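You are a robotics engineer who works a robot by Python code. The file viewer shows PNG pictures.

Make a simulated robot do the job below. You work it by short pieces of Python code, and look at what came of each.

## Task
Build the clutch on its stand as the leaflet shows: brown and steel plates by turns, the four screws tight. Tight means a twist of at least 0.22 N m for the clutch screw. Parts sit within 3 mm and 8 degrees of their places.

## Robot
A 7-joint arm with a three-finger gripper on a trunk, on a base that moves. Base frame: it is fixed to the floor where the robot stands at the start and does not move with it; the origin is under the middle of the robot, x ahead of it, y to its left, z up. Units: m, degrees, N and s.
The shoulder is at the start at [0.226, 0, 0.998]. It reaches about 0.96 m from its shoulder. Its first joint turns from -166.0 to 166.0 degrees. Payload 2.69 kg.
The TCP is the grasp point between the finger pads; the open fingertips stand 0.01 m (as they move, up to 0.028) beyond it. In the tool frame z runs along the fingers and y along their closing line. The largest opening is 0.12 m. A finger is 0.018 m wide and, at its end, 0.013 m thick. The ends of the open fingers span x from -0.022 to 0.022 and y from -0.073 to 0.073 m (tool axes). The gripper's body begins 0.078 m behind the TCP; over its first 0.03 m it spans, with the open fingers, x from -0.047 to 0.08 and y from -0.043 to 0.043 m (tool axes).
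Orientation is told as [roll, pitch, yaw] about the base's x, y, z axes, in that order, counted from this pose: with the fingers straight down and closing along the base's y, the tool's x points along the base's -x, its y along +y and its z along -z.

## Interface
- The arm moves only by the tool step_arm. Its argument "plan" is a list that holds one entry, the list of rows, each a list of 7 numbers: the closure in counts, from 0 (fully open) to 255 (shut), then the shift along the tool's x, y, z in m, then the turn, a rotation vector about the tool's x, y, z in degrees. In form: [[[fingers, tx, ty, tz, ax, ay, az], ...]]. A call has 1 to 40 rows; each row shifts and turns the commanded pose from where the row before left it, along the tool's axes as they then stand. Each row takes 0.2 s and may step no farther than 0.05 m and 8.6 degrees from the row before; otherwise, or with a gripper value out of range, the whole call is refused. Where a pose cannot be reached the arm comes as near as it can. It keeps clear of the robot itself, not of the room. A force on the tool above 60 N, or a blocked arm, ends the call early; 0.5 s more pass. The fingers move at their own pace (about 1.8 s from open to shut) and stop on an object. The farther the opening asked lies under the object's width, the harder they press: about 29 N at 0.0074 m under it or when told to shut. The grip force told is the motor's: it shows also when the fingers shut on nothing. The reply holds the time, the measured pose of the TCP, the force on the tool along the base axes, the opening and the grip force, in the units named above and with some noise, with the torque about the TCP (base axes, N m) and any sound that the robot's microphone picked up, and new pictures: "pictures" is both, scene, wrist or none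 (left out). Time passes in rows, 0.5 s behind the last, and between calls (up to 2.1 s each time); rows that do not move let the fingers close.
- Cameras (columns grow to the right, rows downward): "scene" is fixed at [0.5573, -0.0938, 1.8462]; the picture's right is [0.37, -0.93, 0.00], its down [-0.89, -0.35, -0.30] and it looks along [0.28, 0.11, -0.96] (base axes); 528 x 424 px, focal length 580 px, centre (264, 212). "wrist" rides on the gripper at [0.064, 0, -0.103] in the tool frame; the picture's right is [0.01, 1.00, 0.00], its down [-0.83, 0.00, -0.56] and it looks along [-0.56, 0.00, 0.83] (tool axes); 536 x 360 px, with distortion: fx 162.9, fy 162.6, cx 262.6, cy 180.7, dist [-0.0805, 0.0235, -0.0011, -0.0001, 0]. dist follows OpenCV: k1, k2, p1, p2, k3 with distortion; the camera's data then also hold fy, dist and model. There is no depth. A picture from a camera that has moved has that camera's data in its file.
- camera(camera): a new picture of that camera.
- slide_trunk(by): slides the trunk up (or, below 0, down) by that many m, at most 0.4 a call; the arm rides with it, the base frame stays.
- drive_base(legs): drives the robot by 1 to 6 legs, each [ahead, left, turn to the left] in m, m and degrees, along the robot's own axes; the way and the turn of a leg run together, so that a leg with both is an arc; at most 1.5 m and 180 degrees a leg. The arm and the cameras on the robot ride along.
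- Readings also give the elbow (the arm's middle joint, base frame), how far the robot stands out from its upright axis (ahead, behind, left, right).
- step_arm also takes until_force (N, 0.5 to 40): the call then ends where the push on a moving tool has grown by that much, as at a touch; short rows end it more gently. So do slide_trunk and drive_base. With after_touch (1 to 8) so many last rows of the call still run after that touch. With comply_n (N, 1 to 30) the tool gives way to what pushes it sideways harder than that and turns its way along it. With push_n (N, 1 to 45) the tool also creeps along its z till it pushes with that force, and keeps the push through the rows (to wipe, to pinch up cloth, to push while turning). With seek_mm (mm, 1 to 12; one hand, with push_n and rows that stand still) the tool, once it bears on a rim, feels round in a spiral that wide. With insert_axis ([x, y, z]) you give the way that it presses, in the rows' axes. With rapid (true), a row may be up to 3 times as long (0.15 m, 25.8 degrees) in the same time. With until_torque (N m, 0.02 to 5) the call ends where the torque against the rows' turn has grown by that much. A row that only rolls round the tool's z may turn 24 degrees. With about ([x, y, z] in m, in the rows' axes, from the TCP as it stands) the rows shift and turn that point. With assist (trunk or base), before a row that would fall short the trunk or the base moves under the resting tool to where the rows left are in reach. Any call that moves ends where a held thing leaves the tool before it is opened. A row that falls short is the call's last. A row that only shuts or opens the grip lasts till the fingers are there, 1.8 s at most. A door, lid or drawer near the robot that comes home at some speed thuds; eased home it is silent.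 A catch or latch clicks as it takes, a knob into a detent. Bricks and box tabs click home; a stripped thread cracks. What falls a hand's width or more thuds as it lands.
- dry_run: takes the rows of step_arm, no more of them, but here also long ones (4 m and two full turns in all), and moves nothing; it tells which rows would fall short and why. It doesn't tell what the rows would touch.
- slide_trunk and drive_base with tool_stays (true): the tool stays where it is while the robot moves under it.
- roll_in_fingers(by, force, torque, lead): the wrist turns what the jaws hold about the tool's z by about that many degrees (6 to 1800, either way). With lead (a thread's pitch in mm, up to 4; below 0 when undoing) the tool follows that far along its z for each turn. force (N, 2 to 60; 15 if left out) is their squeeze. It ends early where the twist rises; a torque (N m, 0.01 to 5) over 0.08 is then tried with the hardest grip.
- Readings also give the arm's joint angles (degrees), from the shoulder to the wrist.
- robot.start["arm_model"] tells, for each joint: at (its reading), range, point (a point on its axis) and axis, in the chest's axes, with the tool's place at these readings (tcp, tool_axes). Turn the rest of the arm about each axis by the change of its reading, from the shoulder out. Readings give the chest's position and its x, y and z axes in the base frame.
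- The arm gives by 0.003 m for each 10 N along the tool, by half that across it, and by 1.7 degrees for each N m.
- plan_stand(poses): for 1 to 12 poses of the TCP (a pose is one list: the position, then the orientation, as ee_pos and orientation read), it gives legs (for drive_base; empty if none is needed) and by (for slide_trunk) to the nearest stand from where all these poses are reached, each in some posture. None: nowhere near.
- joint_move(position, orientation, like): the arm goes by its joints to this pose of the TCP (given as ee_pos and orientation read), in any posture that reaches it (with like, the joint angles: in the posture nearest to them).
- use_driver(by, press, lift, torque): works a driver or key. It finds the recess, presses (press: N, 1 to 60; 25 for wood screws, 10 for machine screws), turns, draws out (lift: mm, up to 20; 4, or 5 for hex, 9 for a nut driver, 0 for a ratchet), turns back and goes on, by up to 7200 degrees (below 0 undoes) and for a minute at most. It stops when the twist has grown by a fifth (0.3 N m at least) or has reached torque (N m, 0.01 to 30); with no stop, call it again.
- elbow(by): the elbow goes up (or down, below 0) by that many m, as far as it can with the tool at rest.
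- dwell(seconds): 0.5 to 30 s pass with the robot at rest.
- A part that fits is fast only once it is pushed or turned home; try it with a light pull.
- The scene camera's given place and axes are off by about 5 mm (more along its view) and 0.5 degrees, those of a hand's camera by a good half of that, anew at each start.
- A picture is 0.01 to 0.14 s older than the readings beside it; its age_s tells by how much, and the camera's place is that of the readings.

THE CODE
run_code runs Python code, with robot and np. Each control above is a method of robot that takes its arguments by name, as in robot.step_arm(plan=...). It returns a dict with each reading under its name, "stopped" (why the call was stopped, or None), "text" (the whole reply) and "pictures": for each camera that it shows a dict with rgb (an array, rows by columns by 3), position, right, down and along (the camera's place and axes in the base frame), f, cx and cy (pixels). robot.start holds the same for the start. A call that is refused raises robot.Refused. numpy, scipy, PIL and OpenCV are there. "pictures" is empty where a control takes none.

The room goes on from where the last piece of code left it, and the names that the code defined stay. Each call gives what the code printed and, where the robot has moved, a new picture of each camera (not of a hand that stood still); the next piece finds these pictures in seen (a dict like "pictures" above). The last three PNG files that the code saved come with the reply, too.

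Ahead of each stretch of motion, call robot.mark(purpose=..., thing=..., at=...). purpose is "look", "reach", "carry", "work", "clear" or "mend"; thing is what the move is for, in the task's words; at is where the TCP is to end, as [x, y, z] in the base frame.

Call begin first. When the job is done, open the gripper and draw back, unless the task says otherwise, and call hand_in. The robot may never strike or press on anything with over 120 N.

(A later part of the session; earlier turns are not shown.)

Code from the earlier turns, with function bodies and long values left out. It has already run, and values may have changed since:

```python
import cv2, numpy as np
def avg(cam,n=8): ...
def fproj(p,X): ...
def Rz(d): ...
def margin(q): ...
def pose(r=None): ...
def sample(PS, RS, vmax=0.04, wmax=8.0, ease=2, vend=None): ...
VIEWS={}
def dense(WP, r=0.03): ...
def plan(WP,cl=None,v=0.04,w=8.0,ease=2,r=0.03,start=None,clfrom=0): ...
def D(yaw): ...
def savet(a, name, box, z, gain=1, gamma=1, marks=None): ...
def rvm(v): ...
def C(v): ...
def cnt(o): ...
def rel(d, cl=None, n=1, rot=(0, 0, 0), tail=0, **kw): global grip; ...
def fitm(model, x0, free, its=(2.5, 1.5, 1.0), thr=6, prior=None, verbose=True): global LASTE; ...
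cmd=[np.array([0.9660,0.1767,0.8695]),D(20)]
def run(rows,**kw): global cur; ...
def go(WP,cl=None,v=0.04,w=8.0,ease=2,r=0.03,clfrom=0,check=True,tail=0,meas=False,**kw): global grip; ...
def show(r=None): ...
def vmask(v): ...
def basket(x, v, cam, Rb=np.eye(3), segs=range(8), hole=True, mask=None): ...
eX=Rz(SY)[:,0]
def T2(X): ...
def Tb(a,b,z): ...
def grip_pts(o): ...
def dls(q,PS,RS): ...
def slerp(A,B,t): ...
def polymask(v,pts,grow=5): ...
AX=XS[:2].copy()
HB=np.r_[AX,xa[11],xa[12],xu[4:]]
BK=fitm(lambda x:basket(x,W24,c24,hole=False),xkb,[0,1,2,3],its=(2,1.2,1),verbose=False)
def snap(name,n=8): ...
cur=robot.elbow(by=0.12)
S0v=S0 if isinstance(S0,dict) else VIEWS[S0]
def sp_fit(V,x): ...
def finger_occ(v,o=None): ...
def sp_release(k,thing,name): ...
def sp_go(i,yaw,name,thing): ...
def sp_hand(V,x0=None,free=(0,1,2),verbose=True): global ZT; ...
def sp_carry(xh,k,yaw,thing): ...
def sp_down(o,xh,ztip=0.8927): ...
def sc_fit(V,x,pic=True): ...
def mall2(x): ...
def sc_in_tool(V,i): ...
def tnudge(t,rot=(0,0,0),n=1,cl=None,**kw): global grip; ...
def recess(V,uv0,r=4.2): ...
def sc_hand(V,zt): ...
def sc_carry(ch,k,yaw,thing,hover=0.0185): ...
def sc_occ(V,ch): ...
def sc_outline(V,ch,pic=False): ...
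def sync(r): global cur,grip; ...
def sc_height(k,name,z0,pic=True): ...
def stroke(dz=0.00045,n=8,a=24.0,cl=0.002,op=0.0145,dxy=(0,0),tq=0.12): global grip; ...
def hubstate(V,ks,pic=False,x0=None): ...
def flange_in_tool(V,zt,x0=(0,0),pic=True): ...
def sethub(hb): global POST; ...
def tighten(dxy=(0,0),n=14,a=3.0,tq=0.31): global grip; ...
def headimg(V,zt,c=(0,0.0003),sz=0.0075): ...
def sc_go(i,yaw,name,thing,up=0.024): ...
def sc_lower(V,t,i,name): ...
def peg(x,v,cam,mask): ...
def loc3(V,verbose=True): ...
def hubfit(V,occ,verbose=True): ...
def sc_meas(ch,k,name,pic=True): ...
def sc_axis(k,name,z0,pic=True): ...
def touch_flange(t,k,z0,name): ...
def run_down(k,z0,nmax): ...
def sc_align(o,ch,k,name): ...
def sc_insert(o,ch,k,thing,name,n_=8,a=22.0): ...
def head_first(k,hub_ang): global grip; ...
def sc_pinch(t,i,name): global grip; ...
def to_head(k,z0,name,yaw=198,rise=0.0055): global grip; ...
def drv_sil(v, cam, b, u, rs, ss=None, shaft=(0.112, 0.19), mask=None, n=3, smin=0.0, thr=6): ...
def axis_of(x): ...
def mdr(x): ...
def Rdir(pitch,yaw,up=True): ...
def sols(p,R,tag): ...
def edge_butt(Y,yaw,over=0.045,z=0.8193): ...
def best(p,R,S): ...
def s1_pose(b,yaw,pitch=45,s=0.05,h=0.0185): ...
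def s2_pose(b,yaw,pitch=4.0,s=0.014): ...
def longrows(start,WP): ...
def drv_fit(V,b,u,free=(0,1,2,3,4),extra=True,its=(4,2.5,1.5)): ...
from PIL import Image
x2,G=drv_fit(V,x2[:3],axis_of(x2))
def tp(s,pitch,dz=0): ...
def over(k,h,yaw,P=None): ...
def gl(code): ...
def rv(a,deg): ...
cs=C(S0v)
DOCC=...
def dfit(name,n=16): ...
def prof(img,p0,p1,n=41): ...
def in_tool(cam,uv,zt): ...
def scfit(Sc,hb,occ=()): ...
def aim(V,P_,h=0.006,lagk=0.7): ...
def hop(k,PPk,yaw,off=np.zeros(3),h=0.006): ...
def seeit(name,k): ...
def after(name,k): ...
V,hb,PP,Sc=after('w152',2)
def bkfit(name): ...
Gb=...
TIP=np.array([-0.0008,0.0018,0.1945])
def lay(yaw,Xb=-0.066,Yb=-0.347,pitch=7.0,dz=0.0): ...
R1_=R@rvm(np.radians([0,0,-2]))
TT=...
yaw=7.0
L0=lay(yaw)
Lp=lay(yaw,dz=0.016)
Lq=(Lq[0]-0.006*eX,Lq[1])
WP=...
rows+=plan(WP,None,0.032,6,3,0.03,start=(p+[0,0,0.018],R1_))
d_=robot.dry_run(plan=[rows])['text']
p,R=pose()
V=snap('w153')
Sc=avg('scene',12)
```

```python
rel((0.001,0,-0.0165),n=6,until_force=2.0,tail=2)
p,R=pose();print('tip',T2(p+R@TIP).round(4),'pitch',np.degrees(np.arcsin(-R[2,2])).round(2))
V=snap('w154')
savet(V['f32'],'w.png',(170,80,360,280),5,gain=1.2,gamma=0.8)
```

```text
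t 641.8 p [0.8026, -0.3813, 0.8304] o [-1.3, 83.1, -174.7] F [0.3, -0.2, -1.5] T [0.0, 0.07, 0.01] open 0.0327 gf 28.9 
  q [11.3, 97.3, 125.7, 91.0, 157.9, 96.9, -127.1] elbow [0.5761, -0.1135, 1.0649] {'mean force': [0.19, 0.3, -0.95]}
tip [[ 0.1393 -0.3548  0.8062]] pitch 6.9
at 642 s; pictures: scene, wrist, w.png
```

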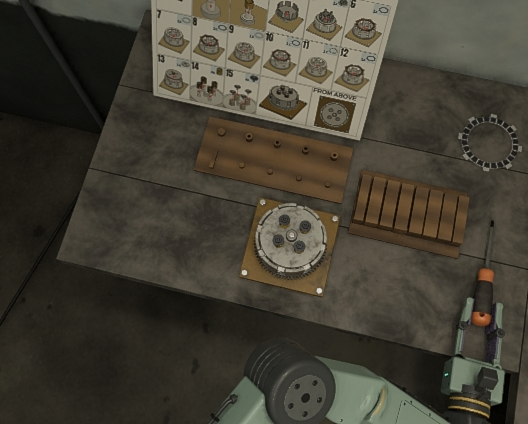

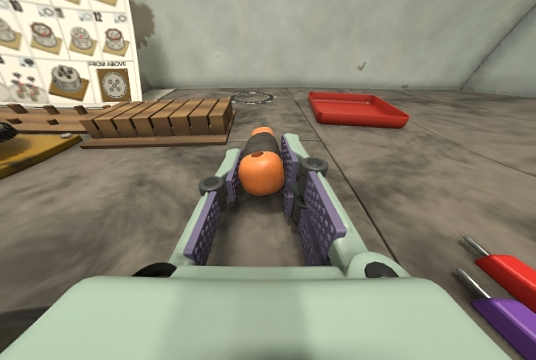

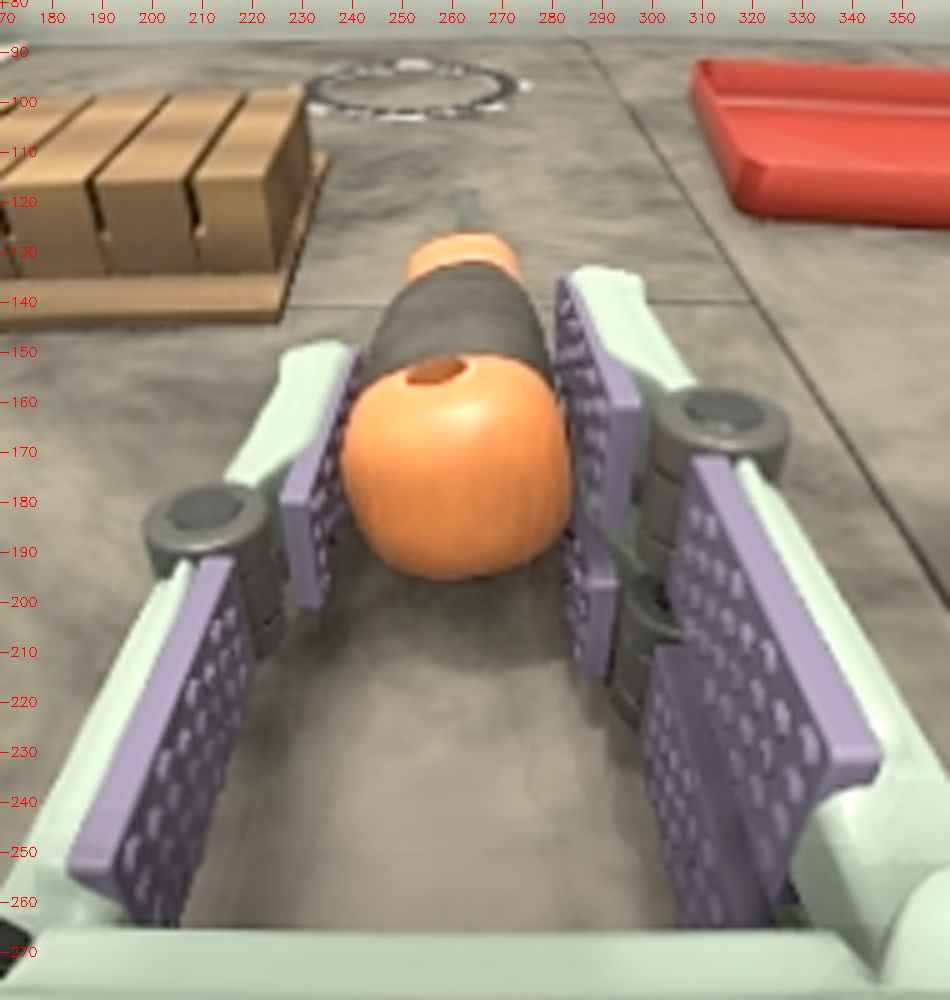

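```python
print('lag',((cmd[0]-pose()[0])*1e3).round(1))
rel((0,0,-0.0025),n=2,until_force=1.5,tail=2)
p,R=pose();print('tip',T2(p+R@TIP).round(4),'pitch',np.degrees(np.arcsin(-R[2,2])).round(2))
```

```text
lag [ 1.1 -0.2 -3. ]
t 642.9 p [0.803, -0.3826, 0.8261] o [-1.1, 83.4, -174.6] F [-0.7, 0.1, -0.4] T [0.03, -0.12, 0.03] open 0.0327 gf 28.8 
  q [11.6, 96.8, 126.1, 90.4, 158.4, 97.0, -127.4] elbow [0.5723, -0.1129, 1.062] {'mean force': [-0.07, -0.1, -0.08]}
tip [[ 0.1396 -0.3565  0.803 ]] pitch 6.6
at 643 s; pictures: scene, wrist
```

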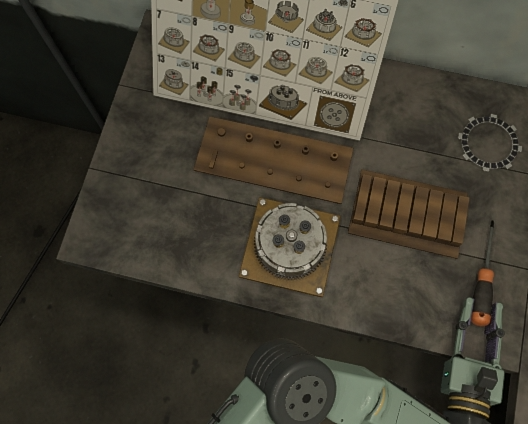

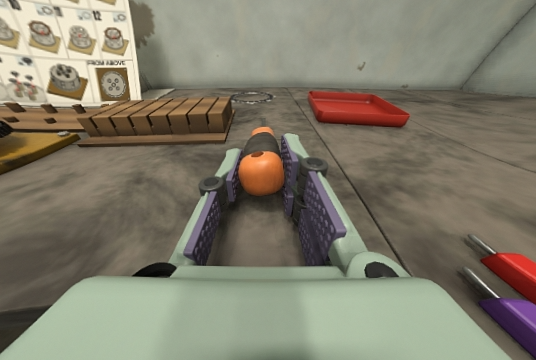

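```python
robot.mark(purpose='clear',thing='screwdriver',at=(p-0.06*R[:,2]+[0,0,0.1]).tolist())
run([[cnt(0.031),0,0,0,0,0,0],[cnt(0.036),0,0,0,0,0,0],[cnt(0.036),0,0,0,0,0,0],[cnt(0.046),0,0,0,0,0,0],[cnt(0.046),0,0,0,0,0,0]]);grip=cnt(0.046);show();print(cur['text'][-200:])
V=snap('w155');p,R=pose()
u_=Rdir(3,7)[:,2];b0=p-R[:,2]*0.0131;b0[2]=0.8165
x7,G=drv_fit(V,b0,u_)
savet(V['f32'],'w.png',(170,80,360,280),5,gain=1.2,gamma=0.8,marks=[fproj(C(V),g['P']) for g in G])
```

```text
t 644.3 p [0.8032, -0.3829, 0.8268] o [-0.1, 83.0, -173.6] F [0.6, 0.1, -1.3] T [-0.01, -0.02, 0.01] open 0.046 gf 0.1 
  q [11.5, 97.0, 125.8, 90.6, 158.1, 96.8, -127.2] elbow [0.5707, -0.1132, 1.0629] {'mean force': [0.0, 0.05, 0.11]}
3]
robot x, y, heading: [-0.0024, -0.0077, 0.1]
stands out: [0.837, 0.306, 0.306, 0.452]
chest position: [0.126, -0.0126, 1.0387]
chest axes: [[1.0, 0.0023, 0.0], [-0.0023, 1.0, 0.0], [0.0, 0.0, 1.0]]
fit [ 0.7877 -0.3819  0.8163 -0.0861 -0.0479] n [31, 31] med 0.2 sd [0.3867 0.1315 0.5466 1.6504 7.6448]
butt [[-0.0684 -0.3453  0.8163]] head/tilt [-4.93 -2.74]
at 644 s; pictures: scene, wrist, w.png
```

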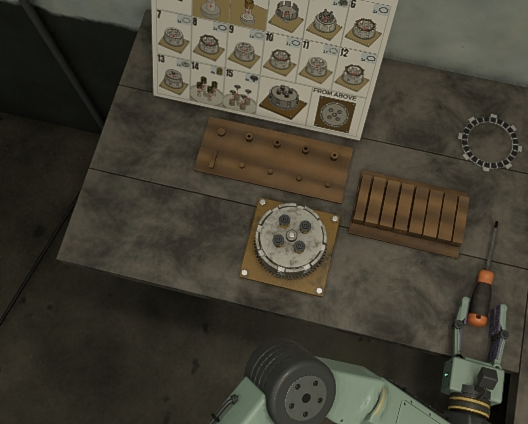

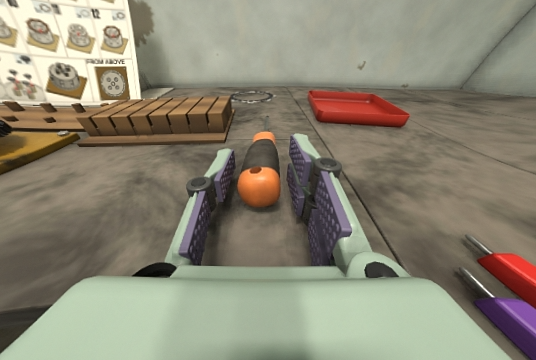

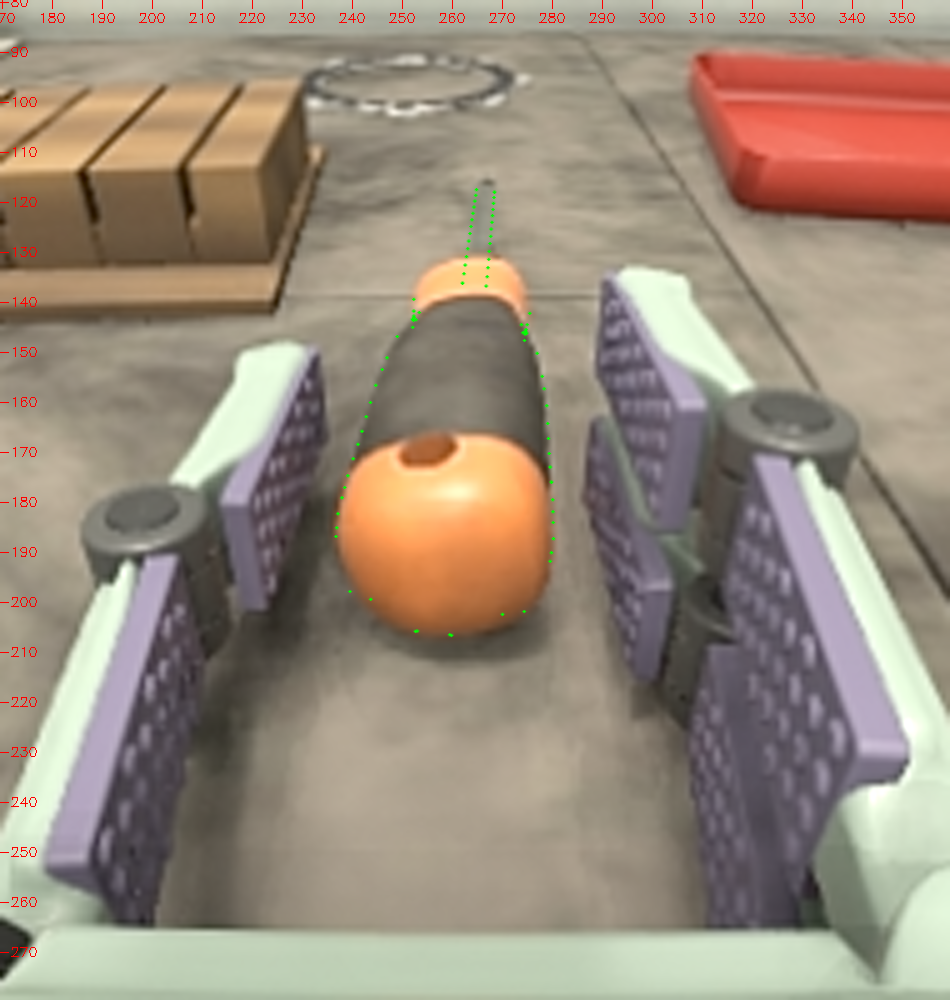

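```python
p,R=pose()
WP=[(p+[-0.006,0,0.04],R),(np.array([0.72,-0.375,0.96]),Rdir(28,6))]
robot.mark(purpose='clear',thing='screwdriver',at=WP[-1][0].tolist())
go(WP,cl=0,v=0.022,w=5,ease=2,r=0.02,clfrom=0.3,tail=2)
V=snap('w156');Sc=avg('scene',16)
hs,Gs=scfit(Sc,hb)
a=savet(Sc['f32'],None,(0,0,528,424),2,gain=1.4,gamma=0.85)
Image.fromarray(a).save('s.png')
d0=np.abs(Sc['f32']-S0v['f32']).mean(2)
Image.fromarray(np.clip(d0*5,0,255).astype(np.uint8)).resize((1056,848)).save('diff.png')
```

```text
t 646.9 p [0.7187, -0.3759, 0.9624] o [-0.4, 61.9, -174.6] F [0.5, -1.0, 0.1] T [0.01, -0.02, 0.0] open 0.1197 gf 0.1 
  q [0.8, 112.5, 101.7, 107.9, 128.6, 97.8, -114.1] elbow [0.5579, -0.0505, 1.1706] {'mean force': [-0.06, 0.05, -0.02]}
  err mm [-1.3 -0.9  2.4] cmd-meas [ 0.9  0.6 -1.7]
scene hub off [0.68 0.28] ang 50.12 r 0.01 [24, 9, 24, 7, 24, 7, 24, 8]
at 647 s; pictures: scene, wrist, s.png, diff.png
```

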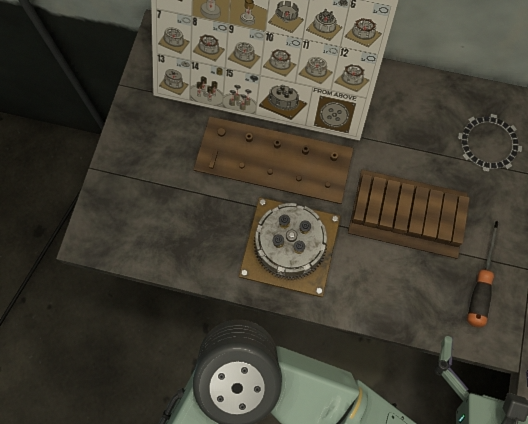

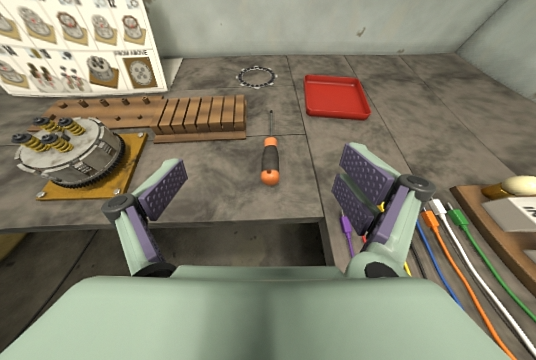

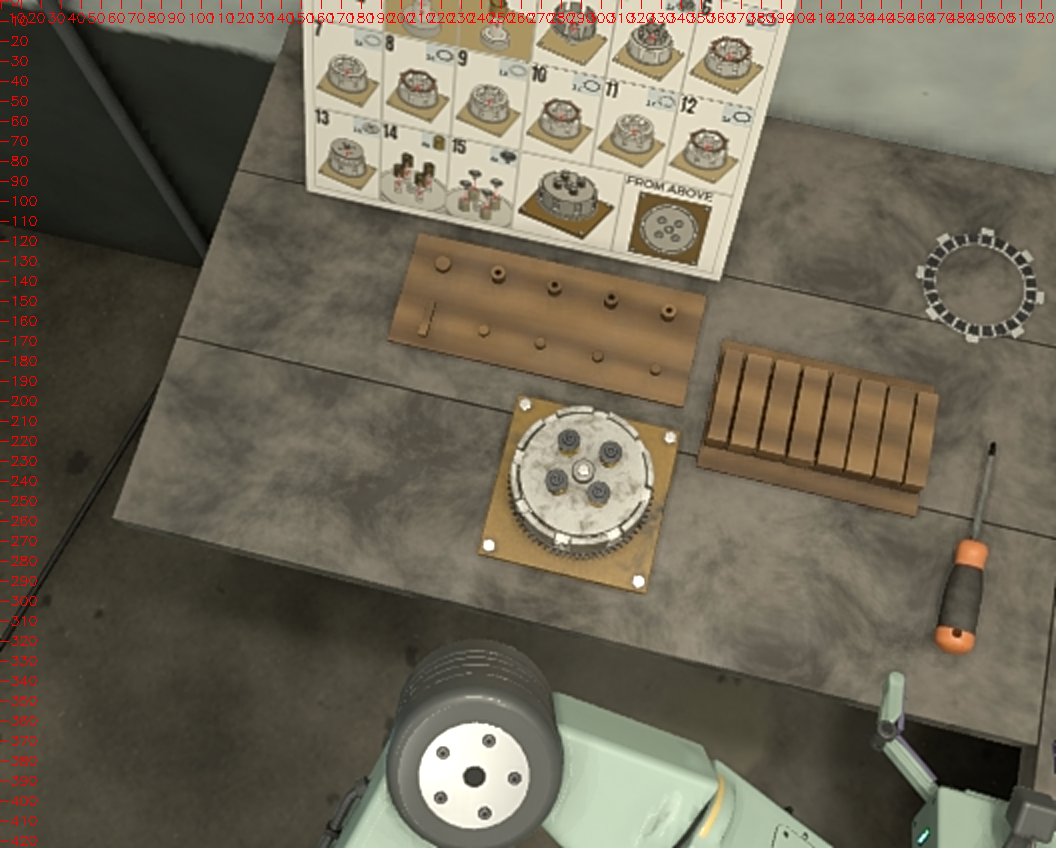

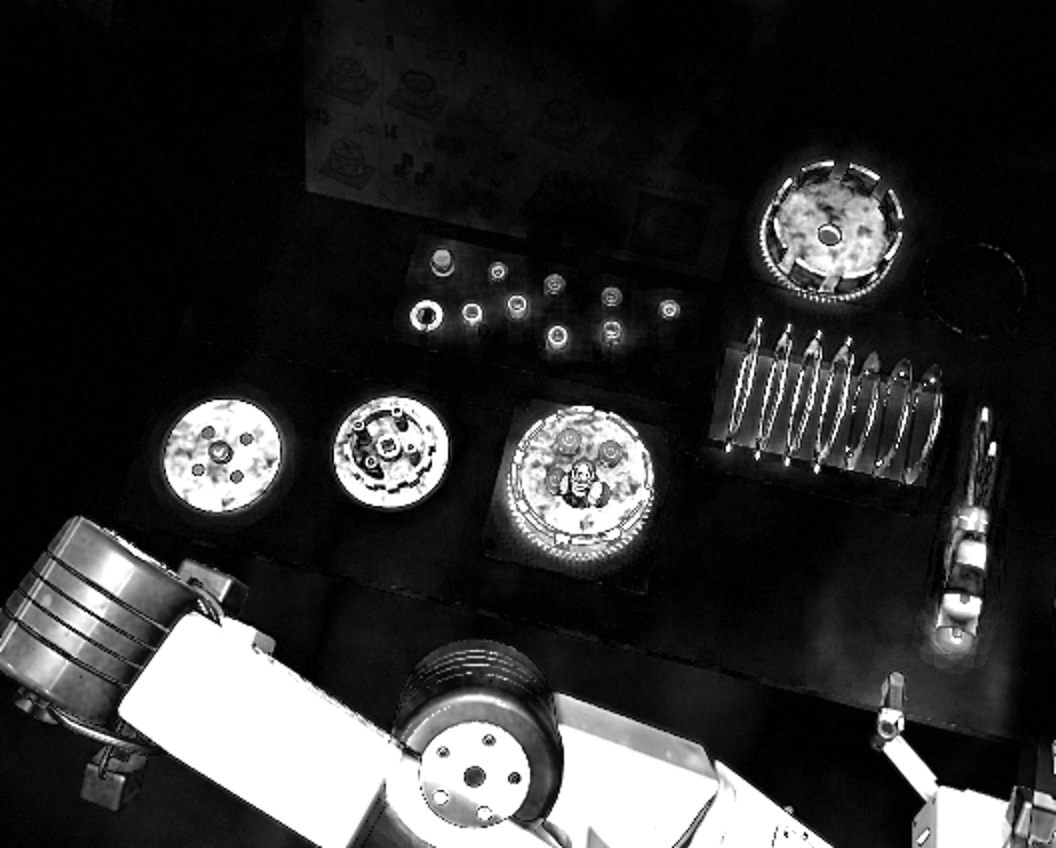

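```python
V=snap('w157',16)
savet(V['f32'],'w.png',(0,105,150,205),8,gain=1.3,gamma=0.85)
print('driver centre shift mm',(((x7[:3]+axis_of(x7)*0.07)-(x2[:3]+axis_of(x2)*0.07))*1e3).round(1))
xb=fitm(lambda x:basket(x,dict(S0v,f32=Sc['f32'],rgb=Sc['rgb'],spl=None) if False else {**{k:v for k,v in S0v.items() if k!='spl'},'f32':Sc['f32'],'rgb':Sc['rgb']},cs,hole=False),np.r_[BK[:3],0.005,BK[4:]],[0,1,3],its=(2,1.5,1),verbose=False);print('basket',((xb[:2]-AX)*1e3).round(2),xb[3]*1000)
```

```text
driver centre shift mm [-31.6  -5.9   0.3]
basket [0.57 0.67] 5.042241221126442
at 647 s; pictures: w.png
```

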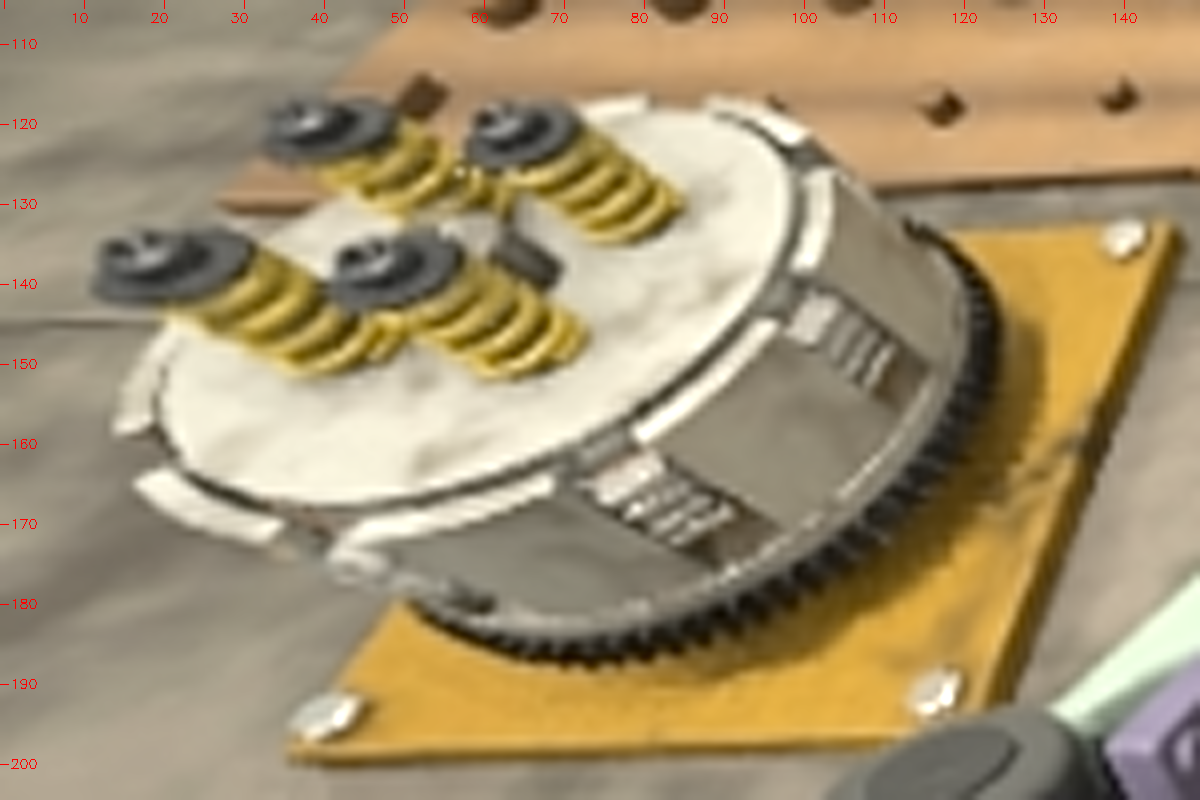

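Request:
hand_in()

```text
Handed in.
```

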